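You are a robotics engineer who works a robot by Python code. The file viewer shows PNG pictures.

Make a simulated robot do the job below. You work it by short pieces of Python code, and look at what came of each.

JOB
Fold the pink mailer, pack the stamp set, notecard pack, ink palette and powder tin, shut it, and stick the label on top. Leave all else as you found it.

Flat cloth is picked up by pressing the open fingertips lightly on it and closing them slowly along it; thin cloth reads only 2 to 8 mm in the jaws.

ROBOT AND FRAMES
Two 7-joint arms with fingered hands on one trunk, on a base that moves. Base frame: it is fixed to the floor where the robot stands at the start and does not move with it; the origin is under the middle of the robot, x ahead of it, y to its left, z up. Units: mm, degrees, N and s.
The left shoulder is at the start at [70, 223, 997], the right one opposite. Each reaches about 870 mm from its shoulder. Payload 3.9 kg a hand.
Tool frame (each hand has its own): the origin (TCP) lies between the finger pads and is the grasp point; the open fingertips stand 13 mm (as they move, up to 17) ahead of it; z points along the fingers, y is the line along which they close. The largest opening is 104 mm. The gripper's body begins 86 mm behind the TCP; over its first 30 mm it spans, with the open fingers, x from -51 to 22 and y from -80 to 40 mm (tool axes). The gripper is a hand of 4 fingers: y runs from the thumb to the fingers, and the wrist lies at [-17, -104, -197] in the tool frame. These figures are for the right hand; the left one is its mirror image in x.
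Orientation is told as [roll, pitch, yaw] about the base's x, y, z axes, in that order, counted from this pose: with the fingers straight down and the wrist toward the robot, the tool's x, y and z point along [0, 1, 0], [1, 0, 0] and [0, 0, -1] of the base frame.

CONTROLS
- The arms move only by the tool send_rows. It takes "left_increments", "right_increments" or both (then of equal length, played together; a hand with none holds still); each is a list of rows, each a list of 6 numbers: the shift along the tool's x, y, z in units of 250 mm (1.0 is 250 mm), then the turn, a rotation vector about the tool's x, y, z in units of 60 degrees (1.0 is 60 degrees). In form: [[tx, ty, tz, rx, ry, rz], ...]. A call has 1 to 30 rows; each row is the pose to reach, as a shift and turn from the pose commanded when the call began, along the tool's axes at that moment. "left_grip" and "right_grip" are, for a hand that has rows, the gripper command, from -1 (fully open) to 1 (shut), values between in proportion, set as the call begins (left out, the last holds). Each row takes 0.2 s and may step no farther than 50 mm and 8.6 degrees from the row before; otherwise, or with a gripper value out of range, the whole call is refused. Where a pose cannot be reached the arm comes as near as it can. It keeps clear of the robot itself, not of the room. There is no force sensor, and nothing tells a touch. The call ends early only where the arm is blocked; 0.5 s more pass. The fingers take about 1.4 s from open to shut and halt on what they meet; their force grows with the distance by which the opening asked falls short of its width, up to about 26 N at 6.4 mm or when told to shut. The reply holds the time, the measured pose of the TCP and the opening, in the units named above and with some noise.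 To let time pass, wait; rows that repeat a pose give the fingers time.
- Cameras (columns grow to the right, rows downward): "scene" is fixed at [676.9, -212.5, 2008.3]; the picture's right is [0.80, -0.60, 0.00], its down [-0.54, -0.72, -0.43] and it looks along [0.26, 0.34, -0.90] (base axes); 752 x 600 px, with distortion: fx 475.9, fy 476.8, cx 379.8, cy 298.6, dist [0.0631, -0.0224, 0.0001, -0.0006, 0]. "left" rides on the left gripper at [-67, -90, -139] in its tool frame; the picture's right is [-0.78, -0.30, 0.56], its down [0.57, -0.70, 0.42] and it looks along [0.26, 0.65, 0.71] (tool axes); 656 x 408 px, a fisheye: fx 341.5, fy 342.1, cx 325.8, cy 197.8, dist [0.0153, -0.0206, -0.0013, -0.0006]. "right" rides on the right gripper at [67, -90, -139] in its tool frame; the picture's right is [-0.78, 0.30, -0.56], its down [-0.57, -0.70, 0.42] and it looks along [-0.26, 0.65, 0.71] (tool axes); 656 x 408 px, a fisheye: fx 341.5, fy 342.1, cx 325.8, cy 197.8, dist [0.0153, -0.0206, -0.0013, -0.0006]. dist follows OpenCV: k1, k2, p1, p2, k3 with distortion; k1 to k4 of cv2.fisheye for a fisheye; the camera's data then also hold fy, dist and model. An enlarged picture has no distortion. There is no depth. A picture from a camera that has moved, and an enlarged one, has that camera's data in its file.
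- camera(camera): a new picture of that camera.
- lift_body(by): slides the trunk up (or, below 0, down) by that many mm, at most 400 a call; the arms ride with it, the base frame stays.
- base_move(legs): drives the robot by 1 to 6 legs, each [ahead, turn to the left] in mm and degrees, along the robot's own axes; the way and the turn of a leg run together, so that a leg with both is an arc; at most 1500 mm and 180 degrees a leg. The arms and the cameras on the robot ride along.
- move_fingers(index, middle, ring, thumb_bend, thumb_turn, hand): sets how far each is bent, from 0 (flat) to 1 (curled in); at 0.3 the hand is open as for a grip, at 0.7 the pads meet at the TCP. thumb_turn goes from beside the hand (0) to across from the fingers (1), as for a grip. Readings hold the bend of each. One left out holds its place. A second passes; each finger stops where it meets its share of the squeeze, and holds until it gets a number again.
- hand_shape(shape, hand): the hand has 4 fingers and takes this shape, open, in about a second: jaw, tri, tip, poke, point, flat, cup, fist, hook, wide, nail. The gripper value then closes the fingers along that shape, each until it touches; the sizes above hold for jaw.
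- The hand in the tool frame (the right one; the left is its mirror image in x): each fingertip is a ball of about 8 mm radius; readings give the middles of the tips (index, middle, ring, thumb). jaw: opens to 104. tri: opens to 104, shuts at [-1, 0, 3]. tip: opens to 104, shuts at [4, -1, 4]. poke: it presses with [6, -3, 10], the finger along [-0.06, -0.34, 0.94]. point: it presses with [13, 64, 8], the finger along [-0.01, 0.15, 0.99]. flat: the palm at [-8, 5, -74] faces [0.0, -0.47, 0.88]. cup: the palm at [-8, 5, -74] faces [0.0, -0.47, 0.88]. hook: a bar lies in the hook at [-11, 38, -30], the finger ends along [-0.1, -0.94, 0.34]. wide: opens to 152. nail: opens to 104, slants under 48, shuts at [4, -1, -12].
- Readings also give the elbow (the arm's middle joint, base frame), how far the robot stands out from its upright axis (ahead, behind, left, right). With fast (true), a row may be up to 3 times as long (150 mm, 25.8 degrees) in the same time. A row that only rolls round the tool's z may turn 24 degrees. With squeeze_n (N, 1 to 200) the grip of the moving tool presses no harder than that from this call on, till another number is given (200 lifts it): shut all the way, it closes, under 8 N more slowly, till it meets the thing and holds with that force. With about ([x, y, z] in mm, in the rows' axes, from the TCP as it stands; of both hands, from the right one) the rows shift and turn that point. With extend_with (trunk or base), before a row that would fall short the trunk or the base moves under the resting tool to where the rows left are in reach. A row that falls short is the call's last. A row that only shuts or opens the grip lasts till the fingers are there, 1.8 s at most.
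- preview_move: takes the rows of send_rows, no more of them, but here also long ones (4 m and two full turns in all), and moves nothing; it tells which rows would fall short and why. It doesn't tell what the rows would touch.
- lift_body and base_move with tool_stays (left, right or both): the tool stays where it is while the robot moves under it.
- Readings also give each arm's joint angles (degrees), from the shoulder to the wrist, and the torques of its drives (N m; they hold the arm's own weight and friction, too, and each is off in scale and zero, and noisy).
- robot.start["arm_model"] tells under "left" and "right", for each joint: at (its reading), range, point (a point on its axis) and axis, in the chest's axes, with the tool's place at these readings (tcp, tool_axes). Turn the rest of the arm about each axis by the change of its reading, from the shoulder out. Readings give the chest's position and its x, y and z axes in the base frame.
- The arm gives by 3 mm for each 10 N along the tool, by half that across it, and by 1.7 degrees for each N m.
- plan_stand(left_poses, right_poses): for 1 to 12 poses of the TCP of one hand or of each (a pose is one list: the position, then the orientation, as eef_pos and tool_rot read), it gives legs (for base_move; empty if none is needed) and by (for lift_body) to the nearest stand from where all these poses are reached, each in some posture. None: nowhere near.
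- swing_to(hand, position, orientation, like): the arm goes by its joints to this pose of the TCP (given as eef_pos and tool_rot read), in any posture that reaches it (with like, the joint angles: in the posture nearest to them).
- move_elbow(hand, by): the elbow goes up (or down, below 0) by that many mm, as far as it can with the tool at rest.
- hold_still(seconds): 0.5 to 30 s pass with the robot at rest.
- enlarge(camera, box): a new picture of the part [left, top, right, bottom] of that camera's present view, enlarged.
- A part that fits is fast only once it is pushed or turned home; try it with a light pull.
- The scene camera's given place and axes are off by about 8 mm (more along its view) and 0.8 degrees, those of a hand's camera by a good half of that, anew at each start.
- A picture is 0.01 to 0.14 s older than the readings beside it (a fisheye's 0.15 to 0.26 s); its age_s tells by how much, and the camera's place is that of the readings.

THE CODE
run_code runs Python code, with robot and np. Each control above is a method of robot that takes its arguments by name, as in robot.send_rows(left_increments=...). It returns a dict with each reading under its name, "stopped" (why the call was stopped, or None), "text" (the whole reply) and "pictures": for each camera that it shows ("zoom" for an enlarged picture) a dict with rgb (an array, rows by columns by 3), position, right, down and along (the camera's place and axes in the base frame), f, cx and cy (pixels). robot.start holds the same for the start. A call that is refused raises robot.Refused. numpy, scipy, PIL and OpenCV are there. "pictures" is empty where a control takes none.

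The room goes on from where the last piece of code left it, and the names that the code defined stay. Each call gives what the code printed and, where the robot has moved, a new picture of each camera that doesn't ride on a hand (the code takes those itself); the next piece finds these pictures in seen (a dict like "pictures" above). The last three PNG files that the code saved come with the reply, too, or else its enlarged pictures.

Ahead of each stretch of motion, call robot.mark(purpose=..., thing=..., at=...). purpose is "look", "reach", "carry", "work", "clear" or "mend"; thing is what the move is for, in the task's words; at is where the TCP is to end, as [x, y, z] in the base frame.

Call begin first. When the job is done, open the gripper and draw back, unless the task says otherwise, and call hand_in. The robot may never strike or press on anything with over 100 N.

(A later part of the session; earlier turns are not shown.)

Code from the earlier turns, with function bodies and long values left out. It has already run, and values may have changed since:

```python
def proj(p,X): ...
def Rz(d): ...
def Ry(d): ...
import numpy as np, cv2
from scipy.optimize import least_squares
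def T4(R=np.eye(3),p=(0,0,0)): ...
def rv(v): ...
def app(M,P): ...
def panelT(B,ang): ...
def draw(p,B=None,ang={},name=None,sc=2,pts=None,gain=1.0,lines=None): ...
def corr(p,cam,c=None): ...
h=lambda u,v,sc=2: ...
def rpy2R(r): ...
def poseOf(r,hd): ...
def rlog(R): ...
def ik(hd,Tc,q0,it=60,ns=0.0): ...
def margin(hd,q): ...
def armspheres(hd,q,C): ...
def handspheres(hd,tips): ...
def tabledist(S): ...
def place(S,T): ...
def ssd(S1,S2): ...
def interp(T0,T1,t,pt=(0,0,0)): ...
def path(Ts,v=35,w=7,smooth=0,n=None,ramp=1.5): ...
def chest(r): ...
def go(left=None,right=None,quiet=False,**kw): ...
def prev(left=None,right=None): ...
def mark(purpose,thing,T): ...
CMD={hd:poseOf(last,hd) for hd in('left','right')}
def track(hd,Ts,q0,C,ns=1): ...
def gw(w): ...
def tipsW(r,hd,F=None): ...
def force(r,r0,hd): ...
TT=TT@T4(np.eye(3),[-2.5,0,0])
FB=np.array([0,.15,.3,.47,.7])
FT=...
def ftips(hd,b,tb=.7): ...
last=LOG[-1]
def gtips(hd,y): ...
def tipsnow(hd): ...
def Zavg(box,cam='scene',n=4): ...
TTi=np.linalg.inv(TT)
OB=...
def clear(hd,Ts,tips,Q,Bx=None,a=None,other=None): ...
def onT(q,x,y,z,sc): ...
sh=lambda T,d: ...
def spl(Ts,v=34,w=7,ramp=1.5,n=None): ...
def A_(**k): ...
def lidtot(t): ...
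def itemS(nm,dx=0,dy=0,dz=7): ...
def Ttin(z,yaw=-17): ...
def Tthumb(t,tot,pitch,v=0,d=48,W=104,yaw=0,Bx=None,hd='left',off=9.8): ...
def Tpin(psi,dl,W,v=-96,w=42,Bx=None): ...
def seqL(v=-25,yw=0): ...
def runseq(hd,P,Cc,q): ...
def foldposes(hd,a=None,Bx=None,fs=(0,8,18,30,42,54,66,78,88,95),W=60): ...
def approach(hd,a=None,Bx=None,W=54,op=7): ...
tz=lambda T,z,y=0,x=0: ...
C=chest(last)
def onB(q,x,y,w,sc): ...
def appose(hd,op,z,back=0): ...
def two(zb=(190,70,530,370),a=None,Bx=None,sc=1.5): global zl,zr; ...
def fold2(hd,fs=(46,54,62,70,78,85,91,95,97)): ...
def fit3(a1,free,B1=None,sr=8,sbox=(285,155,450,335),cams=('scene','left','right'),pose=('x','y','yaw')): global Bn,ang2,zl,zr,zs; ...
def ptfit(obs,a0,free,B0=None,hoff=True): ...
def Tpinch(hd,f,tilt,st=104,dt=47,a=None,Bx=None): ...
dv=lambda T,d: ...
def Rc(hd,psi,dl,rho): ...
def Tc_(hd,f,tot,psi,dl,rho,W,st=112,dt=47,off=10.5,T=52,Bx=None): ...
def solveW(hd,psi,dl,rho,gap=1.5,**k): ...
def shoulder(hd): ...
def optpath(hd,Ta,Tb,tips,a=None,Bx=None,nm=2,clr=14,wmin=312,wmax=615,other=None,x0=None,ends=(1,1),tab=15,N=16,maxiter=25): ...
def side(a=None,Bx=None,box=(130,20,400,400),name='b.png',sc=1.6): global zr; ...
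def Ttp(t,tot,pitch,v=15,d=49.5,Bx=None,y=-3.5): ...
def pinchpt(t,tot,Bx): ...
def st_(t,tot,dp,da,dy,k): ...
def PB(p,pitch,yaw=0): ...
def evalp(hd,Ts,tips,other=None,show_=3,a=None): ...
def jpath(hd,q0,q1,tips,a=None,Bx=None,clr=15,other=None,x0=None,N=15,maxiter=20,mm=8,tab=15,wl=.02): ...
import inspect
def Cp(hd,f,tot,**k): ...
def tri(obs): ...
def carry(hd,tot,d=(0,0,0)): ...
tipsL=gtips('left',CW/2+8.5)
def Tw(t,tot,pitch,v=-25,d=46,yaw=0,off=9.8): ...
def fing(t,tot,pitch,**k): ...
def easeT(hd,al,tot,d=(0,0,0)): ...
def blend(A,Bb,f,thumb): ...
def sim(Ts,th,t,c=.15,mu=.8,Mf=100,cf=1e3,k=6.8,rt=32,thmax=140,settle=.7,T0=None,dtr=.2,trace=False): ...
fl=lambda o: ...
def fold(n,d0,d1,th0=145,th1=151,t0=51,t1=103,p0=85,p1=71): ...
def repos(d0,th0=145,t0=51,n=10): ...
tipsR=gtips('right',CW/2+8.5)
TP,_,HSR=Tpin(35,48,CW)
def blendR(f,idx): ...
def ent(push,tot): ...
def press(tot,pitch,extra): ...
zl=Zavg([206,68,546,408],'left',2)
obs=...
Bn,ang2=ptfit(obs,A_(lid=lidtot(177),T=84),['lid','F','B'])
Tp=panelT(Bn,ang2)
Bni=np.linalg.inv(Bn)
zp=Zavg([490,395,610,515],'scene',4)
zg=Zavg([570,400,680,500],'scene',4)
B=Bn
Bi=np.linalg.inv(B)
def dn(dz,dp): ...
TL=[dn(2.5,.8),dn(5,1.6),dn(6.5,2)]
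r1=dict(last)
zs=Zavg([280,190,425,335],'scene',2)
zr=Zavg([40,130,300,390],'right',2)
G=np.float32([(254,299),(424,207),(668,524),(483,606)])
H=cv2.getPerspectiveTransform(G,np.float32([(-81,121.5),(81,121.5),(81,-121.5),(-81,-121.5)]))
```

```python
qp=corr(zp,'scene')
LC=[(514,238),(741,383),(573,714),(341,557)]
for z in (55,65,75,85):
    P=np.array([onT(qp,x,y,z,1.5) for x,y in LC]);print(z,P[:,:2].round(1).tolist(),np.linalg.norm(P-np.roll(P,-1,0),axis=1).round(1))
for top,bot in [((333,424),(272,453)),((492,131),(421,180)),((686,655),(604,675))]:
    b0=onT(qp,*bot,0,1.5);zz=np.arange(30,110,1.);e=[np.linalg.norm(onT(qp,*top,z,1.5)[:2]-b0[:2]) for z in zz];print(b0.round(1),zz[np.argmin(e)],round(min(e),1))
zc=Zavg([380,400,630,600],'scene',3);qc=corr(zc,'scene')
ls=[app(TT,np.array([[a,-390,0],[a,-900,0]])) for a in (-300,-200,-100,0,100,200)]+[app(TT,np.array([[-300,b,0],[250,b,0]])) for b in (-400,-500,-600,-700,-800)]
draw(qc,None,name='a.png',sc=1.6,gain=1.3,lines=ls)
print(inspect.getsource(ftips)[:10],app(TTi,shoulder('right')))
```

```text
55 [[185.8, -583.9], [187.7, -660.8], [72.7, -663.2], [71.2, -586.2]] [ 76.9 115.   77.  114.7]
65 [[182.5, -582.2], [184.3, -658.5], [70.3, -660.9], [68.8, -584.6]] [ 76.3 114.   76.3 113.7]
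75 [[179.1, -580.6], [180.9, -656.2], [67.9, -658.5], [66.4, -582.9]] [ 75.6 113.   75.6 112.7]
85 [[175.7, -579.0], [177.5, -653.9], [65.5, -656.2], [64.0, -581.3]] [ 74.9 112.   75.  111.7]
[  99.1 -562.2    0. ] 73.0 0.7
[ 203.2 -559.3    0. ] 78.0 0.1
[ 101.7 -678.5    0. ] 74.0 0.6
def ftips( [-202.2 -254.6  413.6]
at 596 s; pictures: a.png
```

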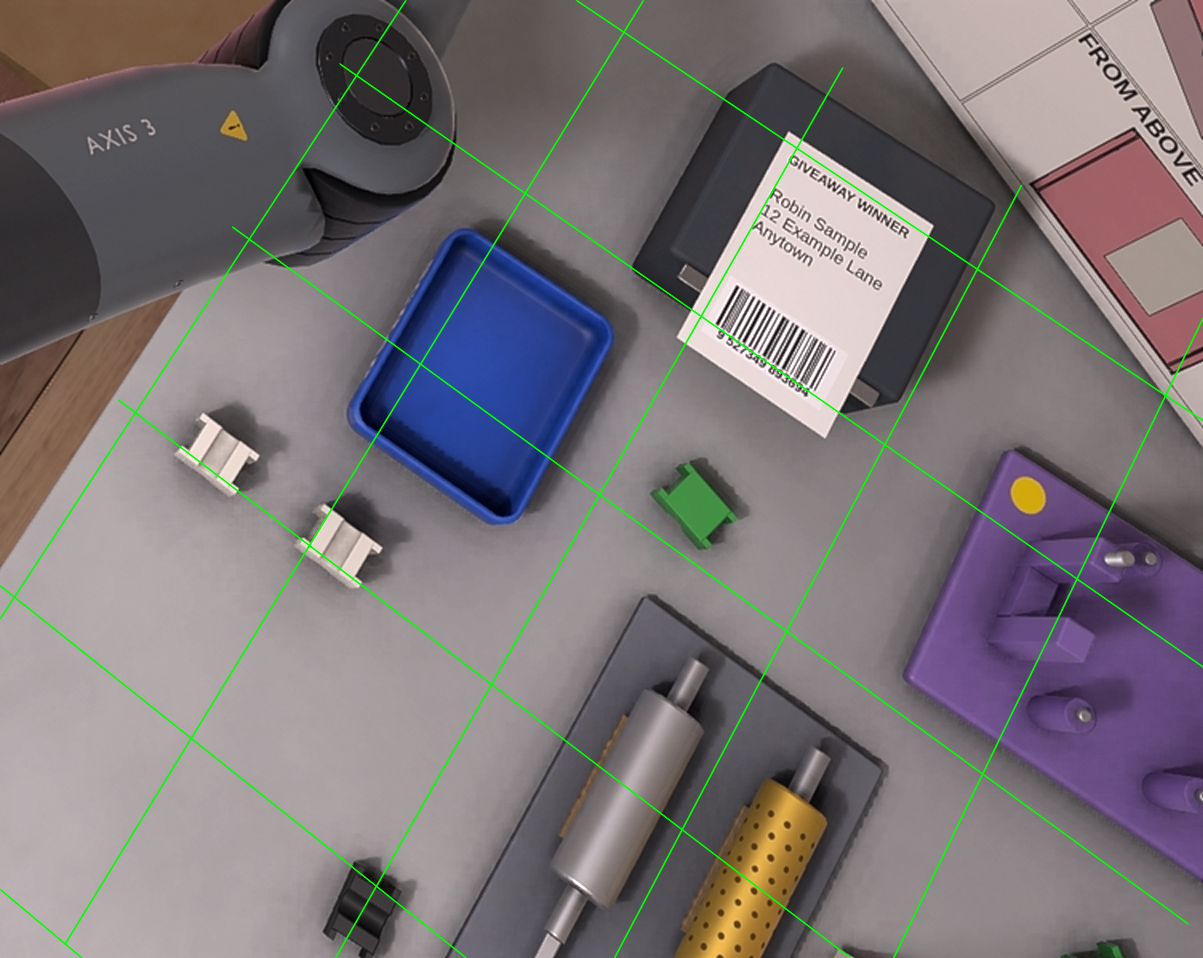

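```python
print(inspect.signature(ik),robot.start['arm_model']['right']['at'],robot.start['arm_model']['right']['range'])
print(FB,np.round(FT[:,0]).tolist(),np.round(FT[:,1]).tolist())
def PTy(p,pitch,yaw,roll=0): return TT@T4(Rz(yaw)@Ry(-(90-pitch))@rpy2R([0,0,0])@Rz(roll),p)
rng=np.random.default_rng(1)
RG=np.array(robot.start['arm_model']['right']['range'])
def sols(T,n=25):
    o=[]
    for i in range(n):
        q0=np.array([rng.uniform(-20,60),rng.uniform(10,80),rng.uniform(-60,60),rng.uniform(50,130),rng.uniform(-150,150),rng.uniform(-100,100),rng.uniform(-160,160)])
        q,e=ik('right',np.linalg.inv(C)@T,q0,ns=1)
        if e<.5 and not any(np.abs(q-x).max()<25 for x in o): o.append(q)
    return o
C=chest(last)
for nm,T in [('pick0',PTy([85,-621,70],40,1)),('pick-25',PTy([85,-621,70],40,-25)),('place0',PTy([200,3,95],35,0)),('place25',PTy([200,3,95],35,25))]:
    print(nm)
    for q in sols(T):
        S=armspheres('right',q,C);print('  ',q.round().astype(int).tolist(),'m',round(margin('right',q)),'lowest',round((app(TTi,S[:,:3])[:,2]-S[:,3]).min()))
```

```text
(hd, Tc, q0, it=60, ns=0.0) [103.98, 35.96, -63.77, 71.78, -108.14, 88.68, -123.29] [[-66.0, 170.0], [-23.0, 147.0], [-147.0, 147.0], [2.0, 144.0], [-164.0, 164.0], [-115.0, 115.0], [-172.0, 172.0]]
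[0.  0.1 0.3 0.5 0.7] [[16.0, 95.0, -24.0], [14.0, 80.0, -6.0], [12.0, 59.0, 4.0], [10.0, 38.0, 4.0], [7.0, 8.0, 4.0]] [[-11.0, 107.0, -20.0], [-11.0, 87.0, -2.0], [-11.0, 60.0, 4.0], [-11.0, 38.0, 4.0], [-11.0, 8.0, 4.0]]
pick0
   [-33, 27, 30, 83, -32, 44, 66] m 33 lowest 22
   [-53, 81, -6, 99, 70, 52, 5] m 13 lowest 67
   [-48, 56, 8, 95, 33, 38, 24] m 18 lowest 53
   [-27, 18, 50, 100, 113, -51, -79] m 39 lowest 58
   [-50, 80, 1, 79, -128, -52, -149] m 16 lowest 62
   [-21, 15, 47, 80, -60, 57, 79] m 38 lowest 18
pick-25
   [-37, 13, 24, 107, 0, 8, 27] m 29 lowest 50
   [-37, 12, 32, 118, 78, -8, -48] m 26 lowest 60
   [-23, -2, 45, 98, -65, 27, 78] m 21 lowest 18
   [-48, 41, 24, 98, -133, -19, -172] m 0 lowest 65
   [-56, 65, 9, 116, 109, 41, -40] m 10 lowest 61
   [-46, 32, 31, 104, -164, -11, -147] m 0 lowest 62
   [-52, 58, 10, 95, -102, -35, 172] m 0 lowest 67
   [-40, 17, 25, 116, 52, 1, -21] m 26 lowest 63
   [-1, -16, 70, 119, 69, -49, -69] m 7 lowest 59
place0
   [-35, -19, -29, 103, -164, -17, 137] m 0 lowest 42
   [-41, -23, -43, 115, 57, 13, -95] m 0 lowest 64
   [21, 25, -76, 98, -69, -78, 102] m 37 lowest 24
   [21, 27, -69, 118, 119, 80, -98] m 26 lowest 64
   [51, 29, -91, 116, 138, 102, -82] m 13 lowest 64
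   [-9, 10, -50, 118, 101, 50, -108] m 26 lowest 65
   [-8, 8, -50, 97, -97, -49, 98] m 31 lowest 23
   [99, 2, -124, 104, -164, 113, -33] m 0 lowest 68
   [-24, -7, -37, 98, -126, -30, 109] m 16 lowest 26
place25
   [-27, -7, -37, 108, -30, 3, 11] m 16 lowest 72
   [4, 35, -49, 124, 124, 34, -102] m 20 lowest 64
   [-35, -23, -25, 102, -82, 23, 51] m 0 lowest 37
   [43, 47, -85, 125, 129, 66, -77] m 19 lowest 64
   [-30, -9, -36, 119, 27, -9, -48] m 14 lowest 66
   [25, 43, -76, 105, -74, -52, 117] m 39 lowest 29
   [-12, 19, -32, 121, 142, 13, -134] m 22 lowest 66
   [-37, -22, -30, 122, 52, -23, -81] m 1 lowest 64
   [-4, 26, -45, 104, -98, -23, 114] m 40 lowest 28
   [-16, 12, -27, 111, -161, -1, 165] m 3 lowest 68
at 596 s; pictures: none, as the robot has not moved
```

```python
ex=[]
for (x0,y0),(x1,y1) in [((675,715),(585,880)),((795,805),(700,960))]:
    for f in np.linspace(-.15,1.3,12):
        ex.append(np.r_[onT(qc,x0+(x1-x0)*f,y0+(y1-y0)*f,32,1.6),20])
for x,y,z in [(1120,558,50),(1075,640,40),(1083,716,50),(1030,590,30),(1195,795,50)]: ex.append(np.r_[onT(qc,x,y,z,1.6),25])
print(np.round(ex)[[0,11,12,23,24,25,26,27,28]].tolist())
ex=np.array(ex);ex[:,:3]=app(TT,ex[:,:3]);OB0=OB.copy();OB=np.vstack([OB0,ex])
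PRN=np.array([np.r_[app(TT,[a,b,z]),12] for a in np.linspace(108,194,6) for b in np.linspace(-572,-668,7) for z in (15,40,62)])
tips40=gtips('right',28.5);HS40=handspheres('right',tips40)
PICK=PTy([85,-622,70],40,1.2)
PRE=tz(PICK,-50)
T0=CMD['right']
def bl(f,p,A=T0,Bb=PRE): return T4(rv(rlog(Bb[:3,:3]@A[:3,:3].T)*f)@A[:3,:3],app(TT,p))
Wp=[T0,bl(.02,[324,-108,66]),bl(.1,[315,-170,120]),bl(.35,[235,-310,175]),bl(.7,[120,-490,180]),bl(.95,[45,-600,140]),PRE]
TR=spl(Wp,v=42,w=6,ramp=2.5)
aC=A_(lid=lidtot(180.5),T=84)
Q=evalp('right',TR+[tz(PICK,-25),PICK],tipsR,other=PRN,a=aC,show_=2)
for q in Q[::3].tolist()+[Q[-1]]:
    S=armspheres('right',np.array(q),C);print(np.round(app(TTi,S[:,:3])[np.argmin(S[:,2]-S[:,3])]),round(ssd(S,OB)),round(tabledist(S).min()))
print('hand',ssd(place(HS40,PICK),OB),tabledist(place(HS40,PICK)).min(),ssd(place(HS40,PICK),PRN))
p=robot.preview_move(right_increments=[[0]*6]);print(p['text'])
```

```text
[[-53.0, -668.0, 32.0, 20.0], [-168.0, -667.0, 32.0, 20.0], [-53.0, -729.0, 32.0, 20.0], [-164.0, -721.0, 32.0, 20.0], [107.0, -796.0, 50.0, 25.0], [66.0, -797.0, 40.0, 25.0], [38.0, -809.0, 50.0, 25.0], [75.0, -775.0, 30.0, 25.0], [38.0, -862.0, 50.0, 25.0]]
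right 21 [[46, 41, -58, 56, -54, 52, 148], [45, 50, -55, 65, -54, 51, 150], [37, 66, -48, 80, -53, 46, 152], [19, 82, -36, 97, -47, 36, 146], [-20, 89, -6, 107, -32, 26, 127], [-45, 75, 19, 110, -35, 26, 117], [-51, 57, 28, 110, -38, 30, 106], [-51, 40, 33, 107, -38, 37, 92], [-44, 28, 35, 96, -35, 44, 77], [-39, 26, 35, 89, -34, 47, 71], [-32, 27, 31, 82, -35, 45, 67]] [-32.  27.  31.  82. -35.  45.  67.] E 0.0 dq 22.0
right box 10 ('B', 0, 0) table 22 clutter -3 other 17 jm 14
[ 312. -308.  143.] 182 105
[ 287. -384.  215.] 199 177
[ 177. -467.  264.] 216 226
[  43. -529.  256.] 186 218
[ -69. -582.  228.] 157 190
[-166. -612.  163.] 84 125
[-174. -624.   90.] 15 52
[-136. -620.   60.] -3 22
hand 13.000149202300932 38.74618384968698 7.513753577261692
every row is in reach
right fingertips at the last pose, as now bent (base frame): [[1097.0, 263.0, 858.0], [1110.0, 254.0, 844.0], [1125.0, 242.0, 832.0], [1058.0, 194.0, 852.0]]
at 596 s; pictures: scene
```

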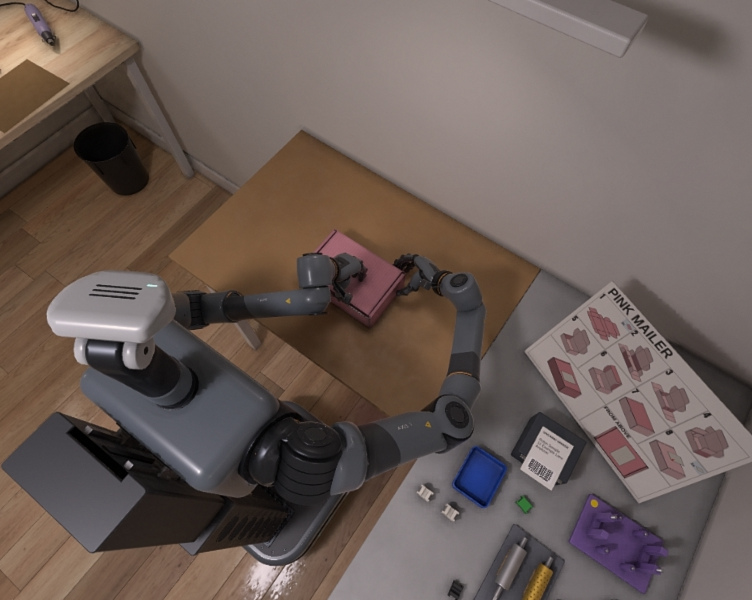

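```python
TL=[dn(-3,0),dn(-10,-1.5),dn(-22,-4)]
TR=[sh(CMD['right'],d) for d in ([3,-1,0],[8,-5,3],[13,-14,10])]
mark('clear','pink mailer',TL[-1])
r=go(left=TL,right=TR)
zs=Zavg([280,190,425,335],'scene',2);draw(corr(zs,'scene'),None,name='a.png',sc=1.5,gain=1.3)
zr=Zavg([40,130,300,390],'right',2);draw(corr(zr,'right'),None,name='b.png',sc=1.6,gain=1.3)
```

```text
t 596.8 stopped None chest [495.8, 105.3, 1206.4]
left table [198.1  -6.5 105.4] [0.  1.2 1.4] err(table) [-0.8 -1.9  0.1] rot [ 0.2  0.  -0.1] w 61.6
   q [18.9, 17.1, -46.9, 119.5, -3.9, -97.6, 54.6] tau [10.44, -1.55, 4.32, 7.33, -1.11, 0.41, 0.0] 
   tips [[-9.5, 39.5, 3.4], [10.9, 39.0, 4.4], [33.2, 39.0, 0.0], [-0.2, -40.1, 3.3]] [0.46, 0.46, 0.46, 0.47, 1.0]
right table [ 322.6 -104.6   65.1] [41.9  0.1 37.4] err(table) [ 0.8 -1.1  1.1] rot [ 0.1 -0.1 -0. ] w 61.3
   q [47.3, 41.3, -57.4, 54.5, -52.8, 54.7, 147.3] tau [21.67, 7.84, 10.31, 2.32, 1.27, -0.18, -0.01] 
   tips [[10.1, 39.1, 3.9], [-10.7, 39.5, 4.8], [-33.2, 39.1, 1.0], [0.0, -39.3, 3.1]] [0.46, 0.46, 0.46, 0.47, 1.0]
at 597 s; pictures: scene, a.png, b.png
```

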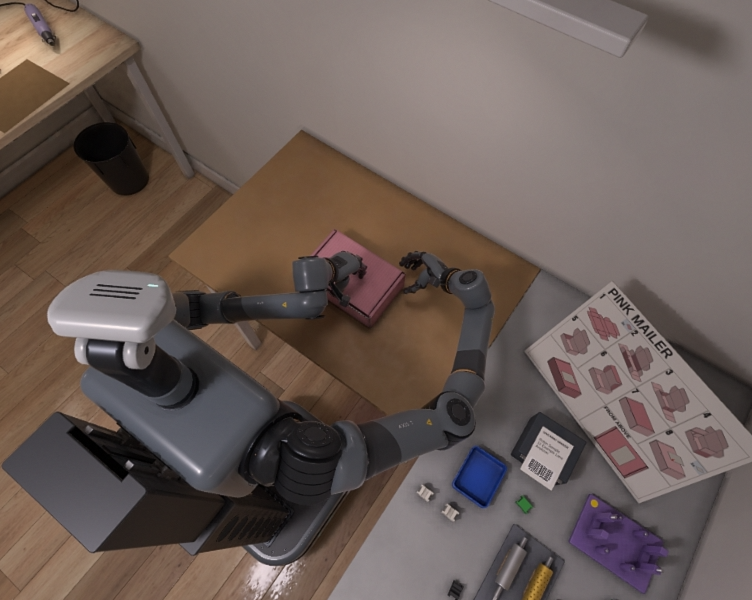

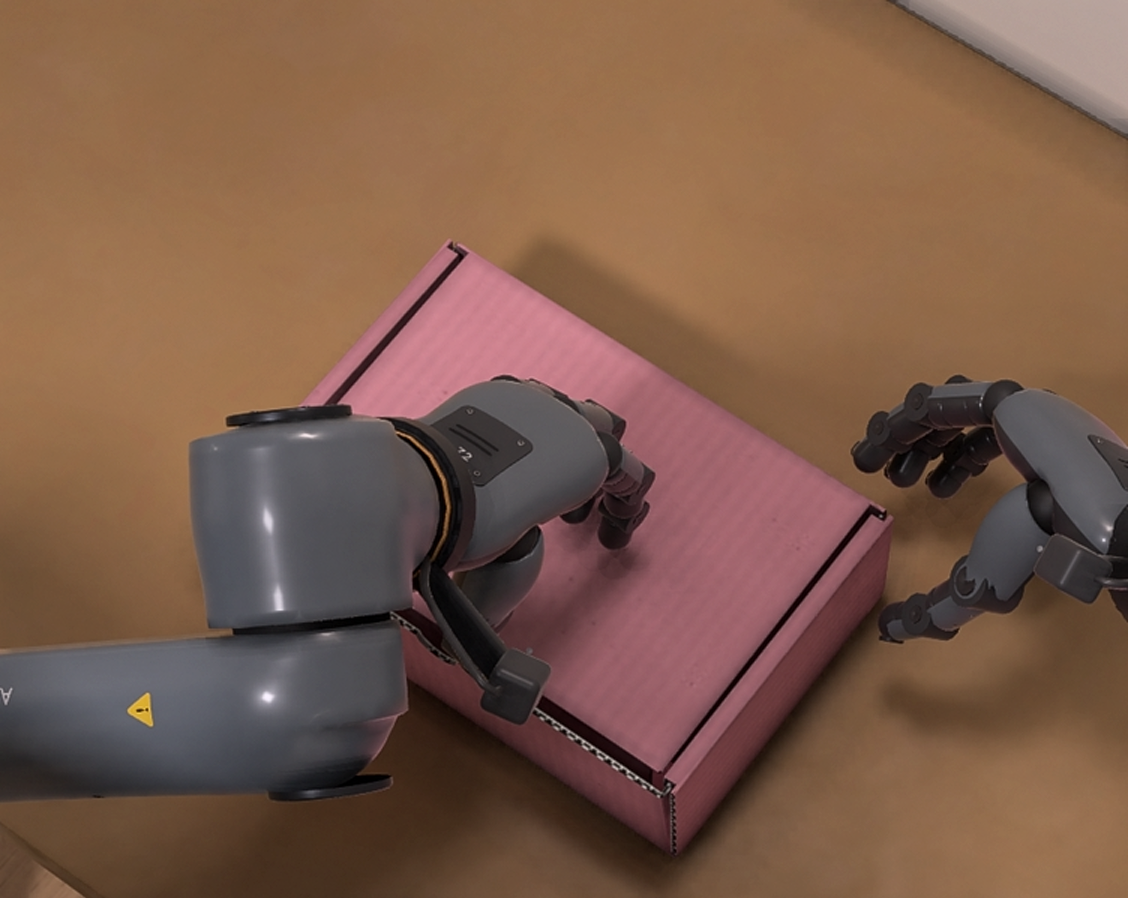

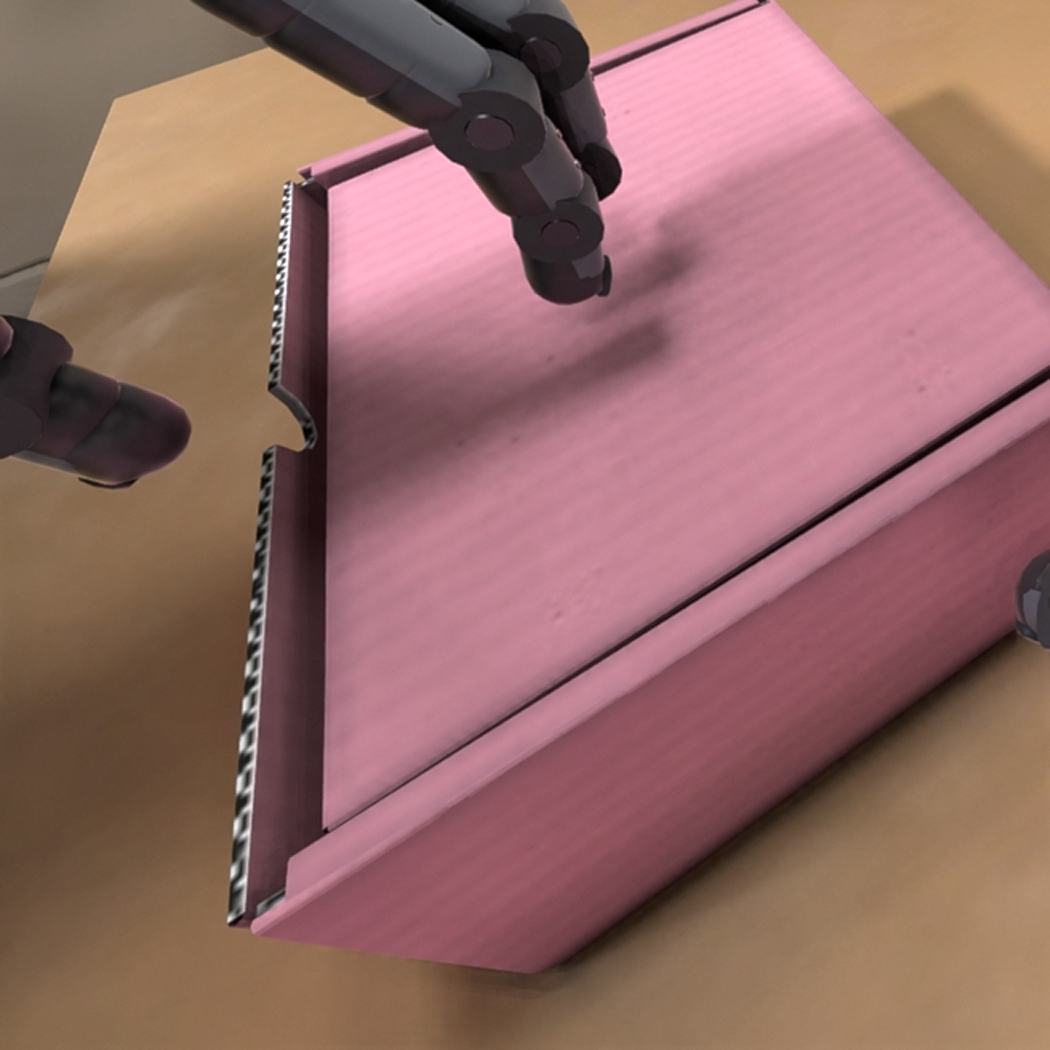

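```python
ang=A_(lid=lidtot(180.7),T=85);C=chest(last)
tips0L=gtips('left',8.5);HS0L=handspheres('left',tips0L);tips0R=gtips('right',8.5);HS0R=handspheres('right',tips0R)
def PBy(p,pitch,yaw): return B@T4(Rz(yaw)@Ry(-(90-pitch))@rpy2R([0,0,0]),p)
PICK=PTy([85,-608,70],43,-2);PRE=tz(PICK,-55)
PLACE=PBy([-41,-6,93],43,-3)
PIN=PBy([46,-20,87],86,-65);WAIT=PBy([46,48,135],84,-65)
print('pin vs place',ssd(place(HS0L,PIN),place(HS40,PLACE)),ssd(place(HS0L,WAIT),place(HS40,PLACE)))
T0=CMD['right']
def bl(f,p): return T4(rv(rlog(PRE[:3,:3]@T0[:3,:3].T)*f)@T0[:3,:3],app(TT,p))
Wp=[T0,bl(.08,[315,-165,115]),bl(.33,[245,-300,160]),bl(.68,[140,-470,165]),bl(.95,[58,-588,132]),PRE]
TR=spl(Wp,v=38,w=6,ramp=2.5)
Q=evalp('right',TR+[tz(PICK,-28),PICK],tipsR,other=PRN,show_=3)
for q in [Q[-3],Q[-1]]:
    S=armspheres('right',np.array(q),C);print(np.round(app(TTi,S[:,:3])[np.argmin(S[:,2]-S[:,3])]),round(ssd(S,OB)),round(tabledist(S).min()))
print('hand',ssd(place(HS40,PICK),OB),tabledist(place(HS40,PICK)).min(),ssd(place(HS40,PICK),PRN))
QP=Q[-1]
Tm=interp(CMD['left'],WAIT,.5);Tm[2,3]+=12
TL=spl([CMD['left'],Tm,WAIT],v=20,w=6,ramp=2.5);print(len(TL),len(TR))
TL=TL+[TL[-1]]*(len(TR)-len(TL))
evalp('left',TL+[PIN],tipsL,other=[place(HSR,T) for T in TR+[TR[-1]]])
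# carry check
TC=spl([PICK,sh(PICK,[-15,0,60]),sh(PICK,[0,90,130]),sh(interp(PICK,PLACE,.6),[0,0,130]),sh(PLACE,[0,-40,100]),sh(PLACE,[0,0,60]),PLACE],v=36,w=6)
Q2,E2=track('right',TC,QP,C);print(Q2[::3].round().astype(int).tolist(),Q2[-1].round(),E2.max(),np.abs(np.diff(Q2,axis=0)).max())
clear('right',TC,tips0R,Q2,other=place(HS0L,WAIT))
prev(left=TL,right=TR)
```

```text
pin vs place 32.69888926581818 56.97419997181133
right 21 [[47, 43, -57, 56, -53, 54, 148], [41, 60, -51, 74, -54, 49, 152], [18, 83, -36, 97, -47, 34, 146], [-34, 85, 6, 109, -33, 22, 123], [-51, 61, 25, 111, -39, 24, 109], [-49, 35, 31, 106, -40, 33, 89], [-43, 24, 34, 97, -38, 39, 75]] [-35.  25.  30.  89. -38.  38.  71.] E 0.0 dq 20.0
right box 17 ('B', 0, 0) table 32 clutter 13 other 15 jm 14
[-176. -599.  106.] 33 68
[-136. -597.   70.] 22 32
hand 20.131054812158 39.648153899869264 6.137073606206428
14 19
left 20 [[19, 18, -46, 120, -3, -97, 53], [19, 24, -40, 123, 10, -89, 39], [21, 30, -32, 122, 28, -80, 21], [24, 35, -26, 117, 48, -74, -1], [28, 37, -23, 109, 65, -74, -21], [29, 37, -23, 108, 66, -74, -23], [29, 37, -23, 108, 66, -74, -23]] [ 31.  30. -33. 102.  57. -69. -18.] E 0.0 dq 10.0
left box 3 ('lid', 19, 3) table 76 clutter 431 other 110 jm 18
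[[-36, 25, 31, 91, -38, 38, 72], [-47, 28, 34, 109, -40, 30, 85], [-54, 27, 28, 127, -48, 16, 91], [-55, 34, 14, 138, -58, -4, 96], [-42, 59, -10, 144, -57, -40, 99], [-18, 40, -38, 141, -56, -54, 73], [-2, 23, -52, 128, -61, -64, 67], [5, 10, -60, 110, -68, -69, 73], [4, 12, -62, 99, -74, -66, 87]] [  4.  12. -62.  99. -74. -66.  87.] 6.7595981979924575 16.078495049792892
right box 6 ('lid', 24, 3) table 42 clutter 26 other 64 jm 0
every row is in reach
at 597 s; pictures: scene
```

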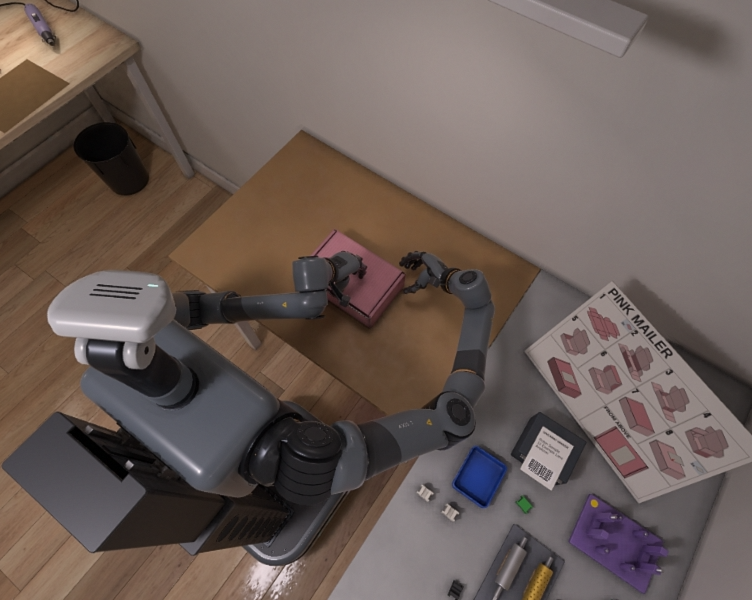

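```python
TR=spl(Wp,v=34,w=6,ramp=2.5)
TL=spl([CMD['left'],Tm,WAIT],v=20,w=6,ramp=2.5);TL=TL+[TL[-1]]*(len(TR)-len(TL))
mark('reach','label',TR[-1])
r=go(left=TL,right=TR,left_grip=gw(2),right_grip=gw(40))
C=chest(last)
S=armspheres('right',np.array(last['right_joint angles']),C);print(np.round(app(TTi,S[:,:3])[np.argmin(S[:,2]-S[:,3])]),round(ssd(S,OB)))
Lq=lambda z:app(TT,np.array([onT(qp,x,y,z,1.5) for x,y in LC]))
zr=Zavg([230,100,538,408],'right',3);draw(corr(zr,'right'),None,name='b.png',sc=1.6,gain=1.2,pts=tipsW(last,'right'),lines=[Lq(70)])
zp2=Zavg([470,385,620,535],'scene',3);draw(corr(zp2,'scene'),None,name='a.png',sc=1.5,gain=1.3,pts=tipsW(last,'right'))
```

```text
t 601.3 stopped None chest [495.8, 104.8, 1208.0]
left table [286.1  72.6 138. ] [ -0.   -6.  -64.7] err(table) [-0.   1.4  1.3] rot [-0.  -0.   0.1] w 0.1
   q [28.8, 37.5, -23.0, 108.1, 66.8, -74.0, -22.5] tau [13.99, 4.91, 6.65, 5.72, -0.37, 0.72, 0.07] 
   tips [[-6.8, 3.8, 3.3], [11.0, 2.6, 3.1], [29.9, 4.3, -0.4], [0.6, -3.2, 1.1]] [0.7, 0.71, 0.71, 0.73, 1.0]
right table [  44.4 -608.5  109.2] [  0.3 -47.2  -2.1] err(table) [-0.4 -1.9  1.7] rot [-0.2  0.2  0.1] w 40.4
   q [-42.3, 23.4, 35.0, 96.3, -39.0, 40.3, 75.7] tau [-3.47, 11.01, 9.16, 4.89, 0.71, 0.1, 0.03] 
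   tips [[8.6, 28.2, 4.4], [-11.2, 27.7, 3.8], [-32.6, 28.3, -0.4], [-0.6, -29.2, 2.7]] [0.54, 0.55, 0.55, 0.54, 1.0]
[-177. -603.  108.] 34
at 601 s; pictures: scene, b.png, a.png
```

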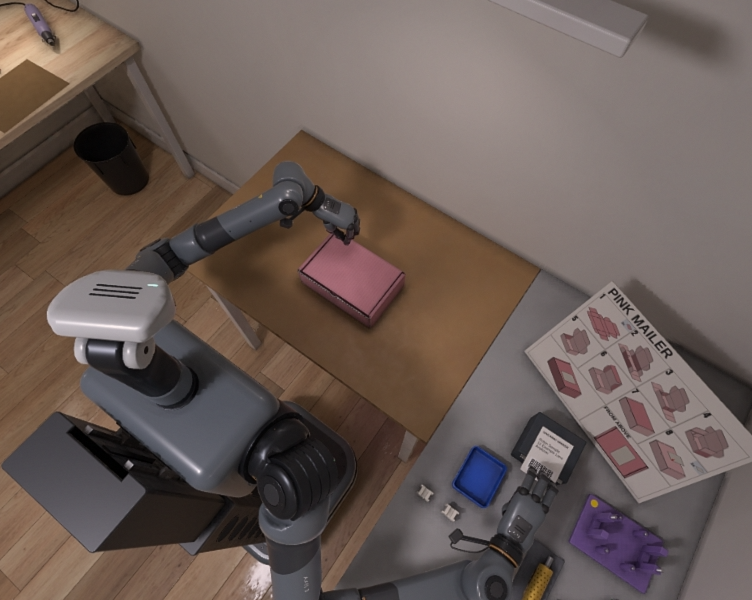

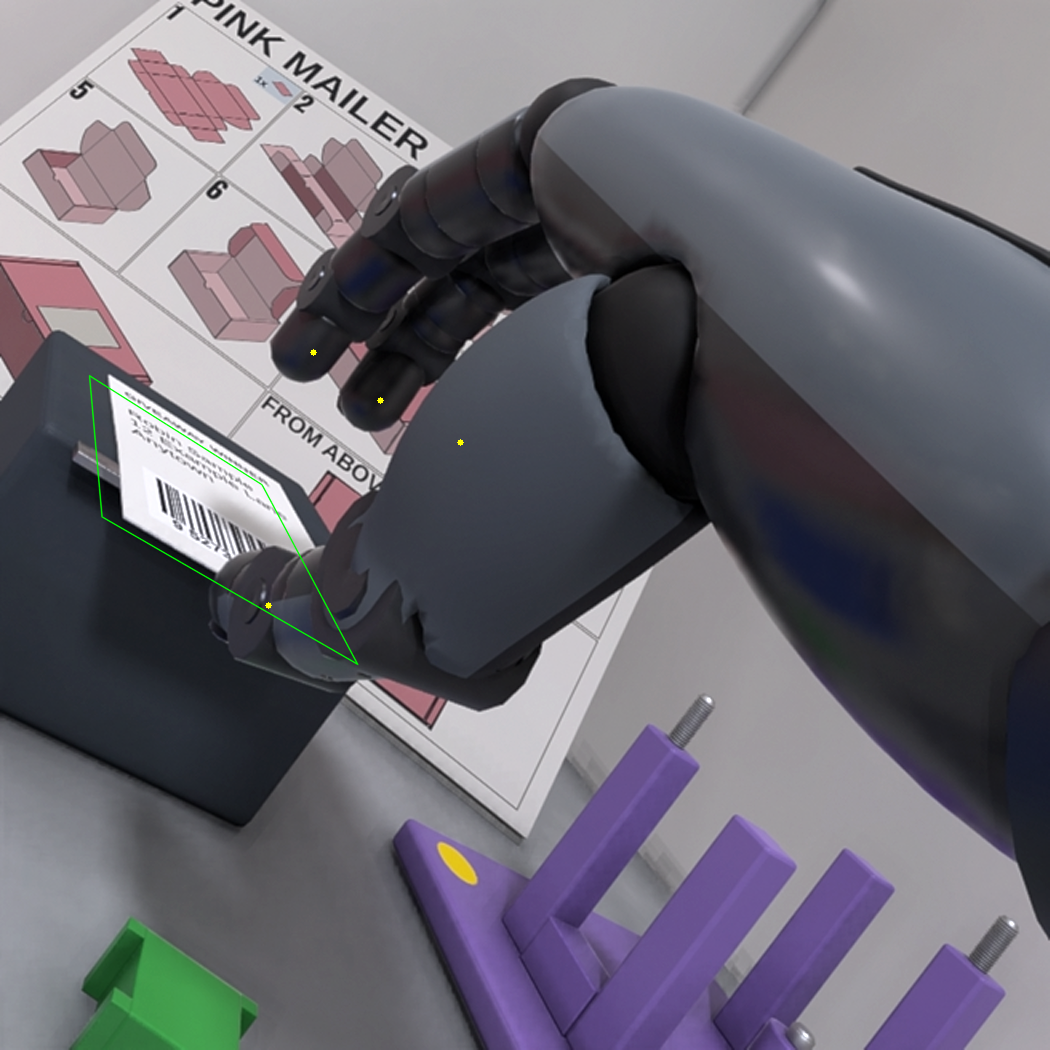

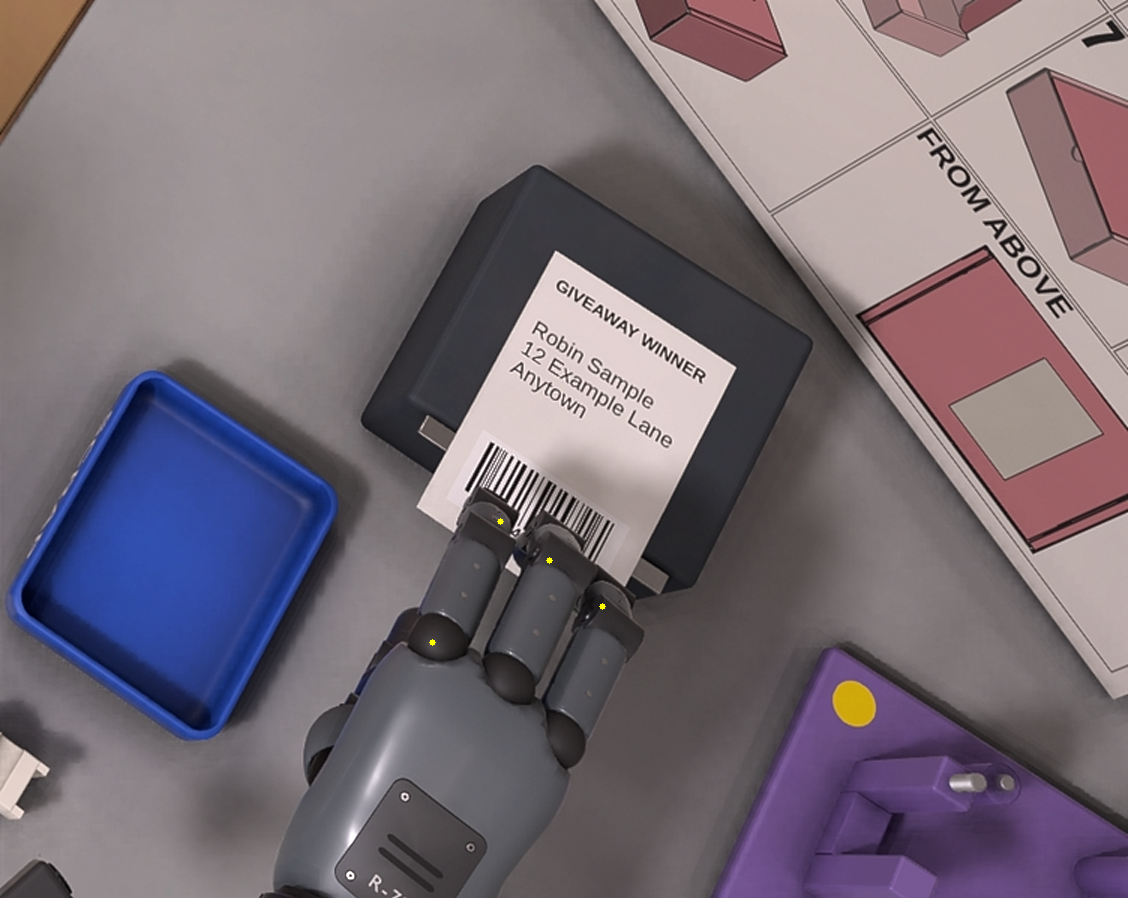

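```python
z3=Zavg([240,195,340,295],'right',4);draw(corr(z3,'right'),None,name='b.png',sc=1.6,gain=1.1)
qr=corr(zr,'right');kk=qr['f']/341.5
def tri2(sp,rp,off=(-1.9,-1.9)):
    def res(X): return np.r_[(proj(qp,X)[0]-np.array(h(*sp,1.5)))*1300/qp['f'],(proj(qr,X)[0]+np.array(off)*kk-np.array(h(*rp,1.6)))*np.linalg.norm(X-qr['position'])/qr['f']]
    s=least_squares(res,app(TT,[100,-600,60]));return app(TTi,s.x).round(1),s.fun.round(1)
for nm,sp,rp in [('far left',(514,238),(109,376)),('near left',(341,557),(124,519)),('far right',(741,383),(281,484)),('printer top bl',(492,131),(57,331)),('printer base fr',(604,675),(243,826)),('bar left',(343,464),(73,457)),('yellow',(887,803),(457,862))]:
    print(nm,*tri2(sp,rp),*tri2(sp,rp,(0,0)))
print(app(TTi,qr['position']))
```

```text
far left [ 179.3 -584.2   73.1] [ 3.2  2.7 -4.5 -2.6] [ 179.2 -583.2   73.7] [ 2.3  2.  -3.2 -1.9]
near left [  66.6 -585.7   72. ] [ 2.1  2.2 -3.4 -2. ] [  66.7 -585.1   72.4] [ 1.6  1.7 -2.5 -1.5]
far right [ 179.9 -659.3   73.9] [ 2.4  3.5 -4.7 -2.9] [ 180.2 -658.4   74.4] [ 1.7  2.5 -3.3 -2. ]
printer top bl [ 205.4 -563.9   71.1] [ 3.6  2.6 -4.6 -2.6] [ 205.2 -562.8   71.7] [ 2.6  1.9 -3.3 -1.9]
printer base fr [  99.8 -680.5    0.9] [ 1.4  3.2 -3.2 -2.1] [ 100.3 -679.7    1.2] [ 1.   2.2 -2.2 -1.4]
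bar left [  90.9 -573.6   70.4] [ 2.2  2.  -3.2 -1.8] [  90.8 -572.8   70.8] [ 1.6  1.4 -2.3 -1.3]
yellow [ 113.2 -763.5   13.9] [ 0.8  4.3 -3.6 -2.5] [ 114.  -762.8   14. ] [ 0.6  3.  -2.5 -1.7]
[-121.4 -532.1  136.8]
at 601 s; pictures: b.png
```

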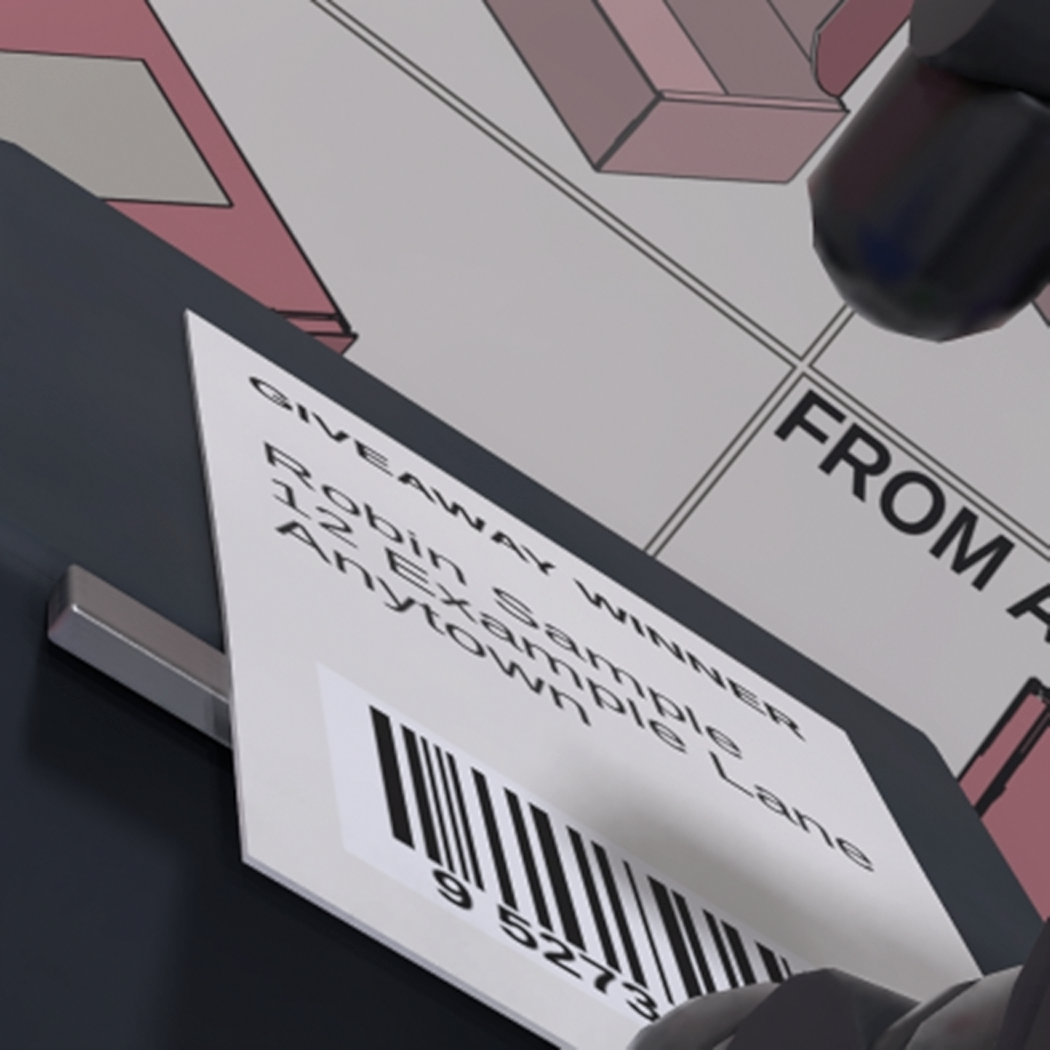

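```python
q3=corr(z3,'right');k3=q3['f']/341.5
def pnp(W,Ln,off):
    def cs(x):
        M=TT@T4(Rz(x[3]),x[:3]);return app(M,np.array([[Ln,0,0],[0,0,0],[Ln,-W,0],[0,-W*.3,0]]))
    def res(x):
        P=proj(q3,cs(x))+np.array(off)*k3;o=list((P[:3]-np.array([h(187,310,1.6),h(244,855,1.6),h(845,729,1.6)])).ravel())
        A,Bb=np.array(h(244,855,1.6)),np.array(h(575,1049,1.6));d=(Bb-A)/np.linalg.norm(Bb-A);e=P[3]-A
        return np.r_[o,d[0]*e[1]-d[1]*e[0],(x[3]-1.2)*3]
    s=least_squares(res,[67,-587,72,1.2]);return s.x.round(1),s.fun.round(1)
for W,Ln in [(76,114),(76.2,114.3),(75.8,113.3)]:
    for off in [(-1.9,-1.9),(0,0)]: print(W,Ln,off,*pnp(W,Ln,off))
print(app(TTi@CMD['right'],[0,0,0]),app(TTi,poseOf(last,'right')[:3,3]))
print(tipsnow('right').round(1).tolist())
```

```text
76 114 (-1.9, -1.9) [  64.1 -588.4   73.5    0.1] [-4.3 -0.4  2.1 -1.3 -0.   4.7 -1.5 -3.2]
76 114 (0, 0) [  64.1 -586.8   74.     0.5] [-5.   0.   2.  -1.4  0.4  5.2 -2.  -2. ]
76.2 114.3 (-1.9, -1.9) [  64.6 -588.6   73.4    0.1] [-4.3 -0.4  2.1 -1.3 -0.   4.7 -1.5 -3.2]
76.2 114.3 (0, 0) [  64.5 -587.    73.8    0.5] [-5.   0.   2.  -1.4  0.4  5.2 -2.  -2. ]
75.8 113.3 (-1.9, -1.9) [  63.5 -588.3   73.8    0.2] [-4.8 -0.3  2.2 -1.4  0.1  5.  -1.7 -3.1]
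75.8 113.3 (0, 0) [  63.5 -586.7   74.2    0.6] [-5.5  0.2  2.1 -1.5  0.5  5.5 -2.3 -1.8]
[  44.8 -606.6  107.5] [  44.4 -608.5  109.2]
[[9.1, 27.9, 4.3], [-11.5, 27.7, 4.1], [-32.6, 28.2, 0.2], [0.0, -29.1, 3.2]]
at 601 s; pictures: scene
```

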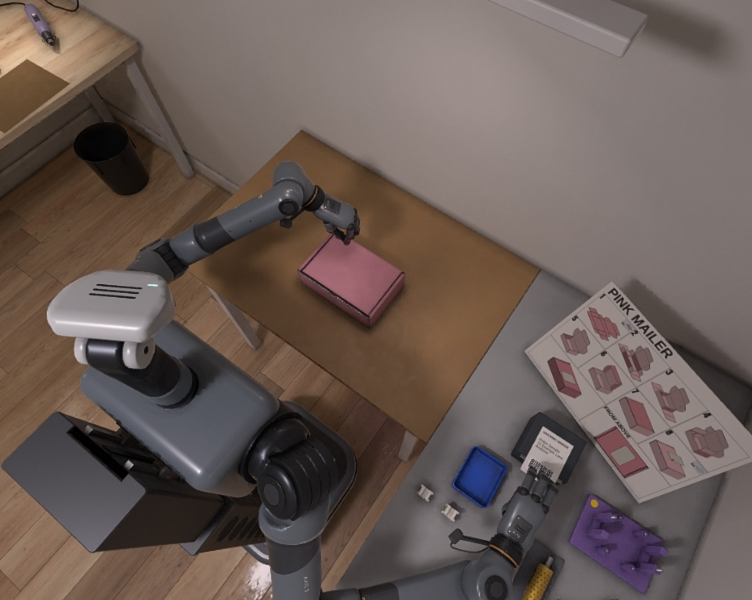

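```python
PICK=PTy([82,-607.5,73.5],42.5,-1.5)
TR=path([CMD['right'],PICK],v=14,w=4,ramp=2)
Q=evalp('right',TR,tips40,other=PRN)
mark('reach','label',TR[-1])
r=go(right=TR)
S=armspheres('right',np.array(last['right_joint angles']),chest(last));print(np.round(app(TTi,S[:,:3])[np.argmin(S[:,2]-S[:,3])]),round(ssd(S,OB)))
LAB=TT@T4(Rz(.8),[65.5,-587.3,73]);LP=np.array([[0,0,0],[114,0,0],[114,-76,0],[0,-76,0.]])
zr=Zavg([230,120,430,320],'right',3);draw(corr(zr,'right'),None,name='b.png',sc=1.6,gain=1.2,pts=tipsW(last,'right'),lines=[app(LAB,LP)])
zp2=Zavg([490,405,600,515],'scene',3);draw(corr(zp2,'scene'),None,name='a.png',sc=1.5,gain=1.3,pts=tipsW(last,'right'))
print(app(TTi,tipsW(last,'right')).round(1).tolist())
```

```text
right 6 [[-42, 23, 35, 96, -39, 40, 75], [-37, 23, 32, 91, -40, 40, 73]] [-35.  24.  31.  89. -40.  40.  71.] E 0.0 dq 2.0
right box 480 ('sR', 5, 50) table 33 clutter 21 other 10 jm 24
t 602.9 stopped None chest [495.8, 104.9, 1208.0]
right table [  81.8 -608.2   72.9] [ -0.4 -47.3  -1.2] err(table) [-0.2 -0.7 -0.6] rot [ 0.2 -0.2 -0.2] w 40.4
   q [-34.9, 24.0, 31.3, 89.2, -39.5, 39.5, 71.3] tau [-1.6, 12.79, 9.73, 4.38, 0.8, 0.19, 0.01] 
   tips [[8.6, 28.2, 4.4], [-11.2, 27.7, 3.8], [-32.6, 28.3, -0.4], [-0.6, -29.2, 2.7]] [0.54, 0.55, 0.55, 0.54, 1.0]
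[-139. -600.   73.] 21
[[104.4, -600.2, 90.6], [103.1, -619.9, 90.7], [99.8, -641.2, 94.1], [64.0, -608.5, 49.6]]
at 603 s; pictures: scene, b.png, a.png
```

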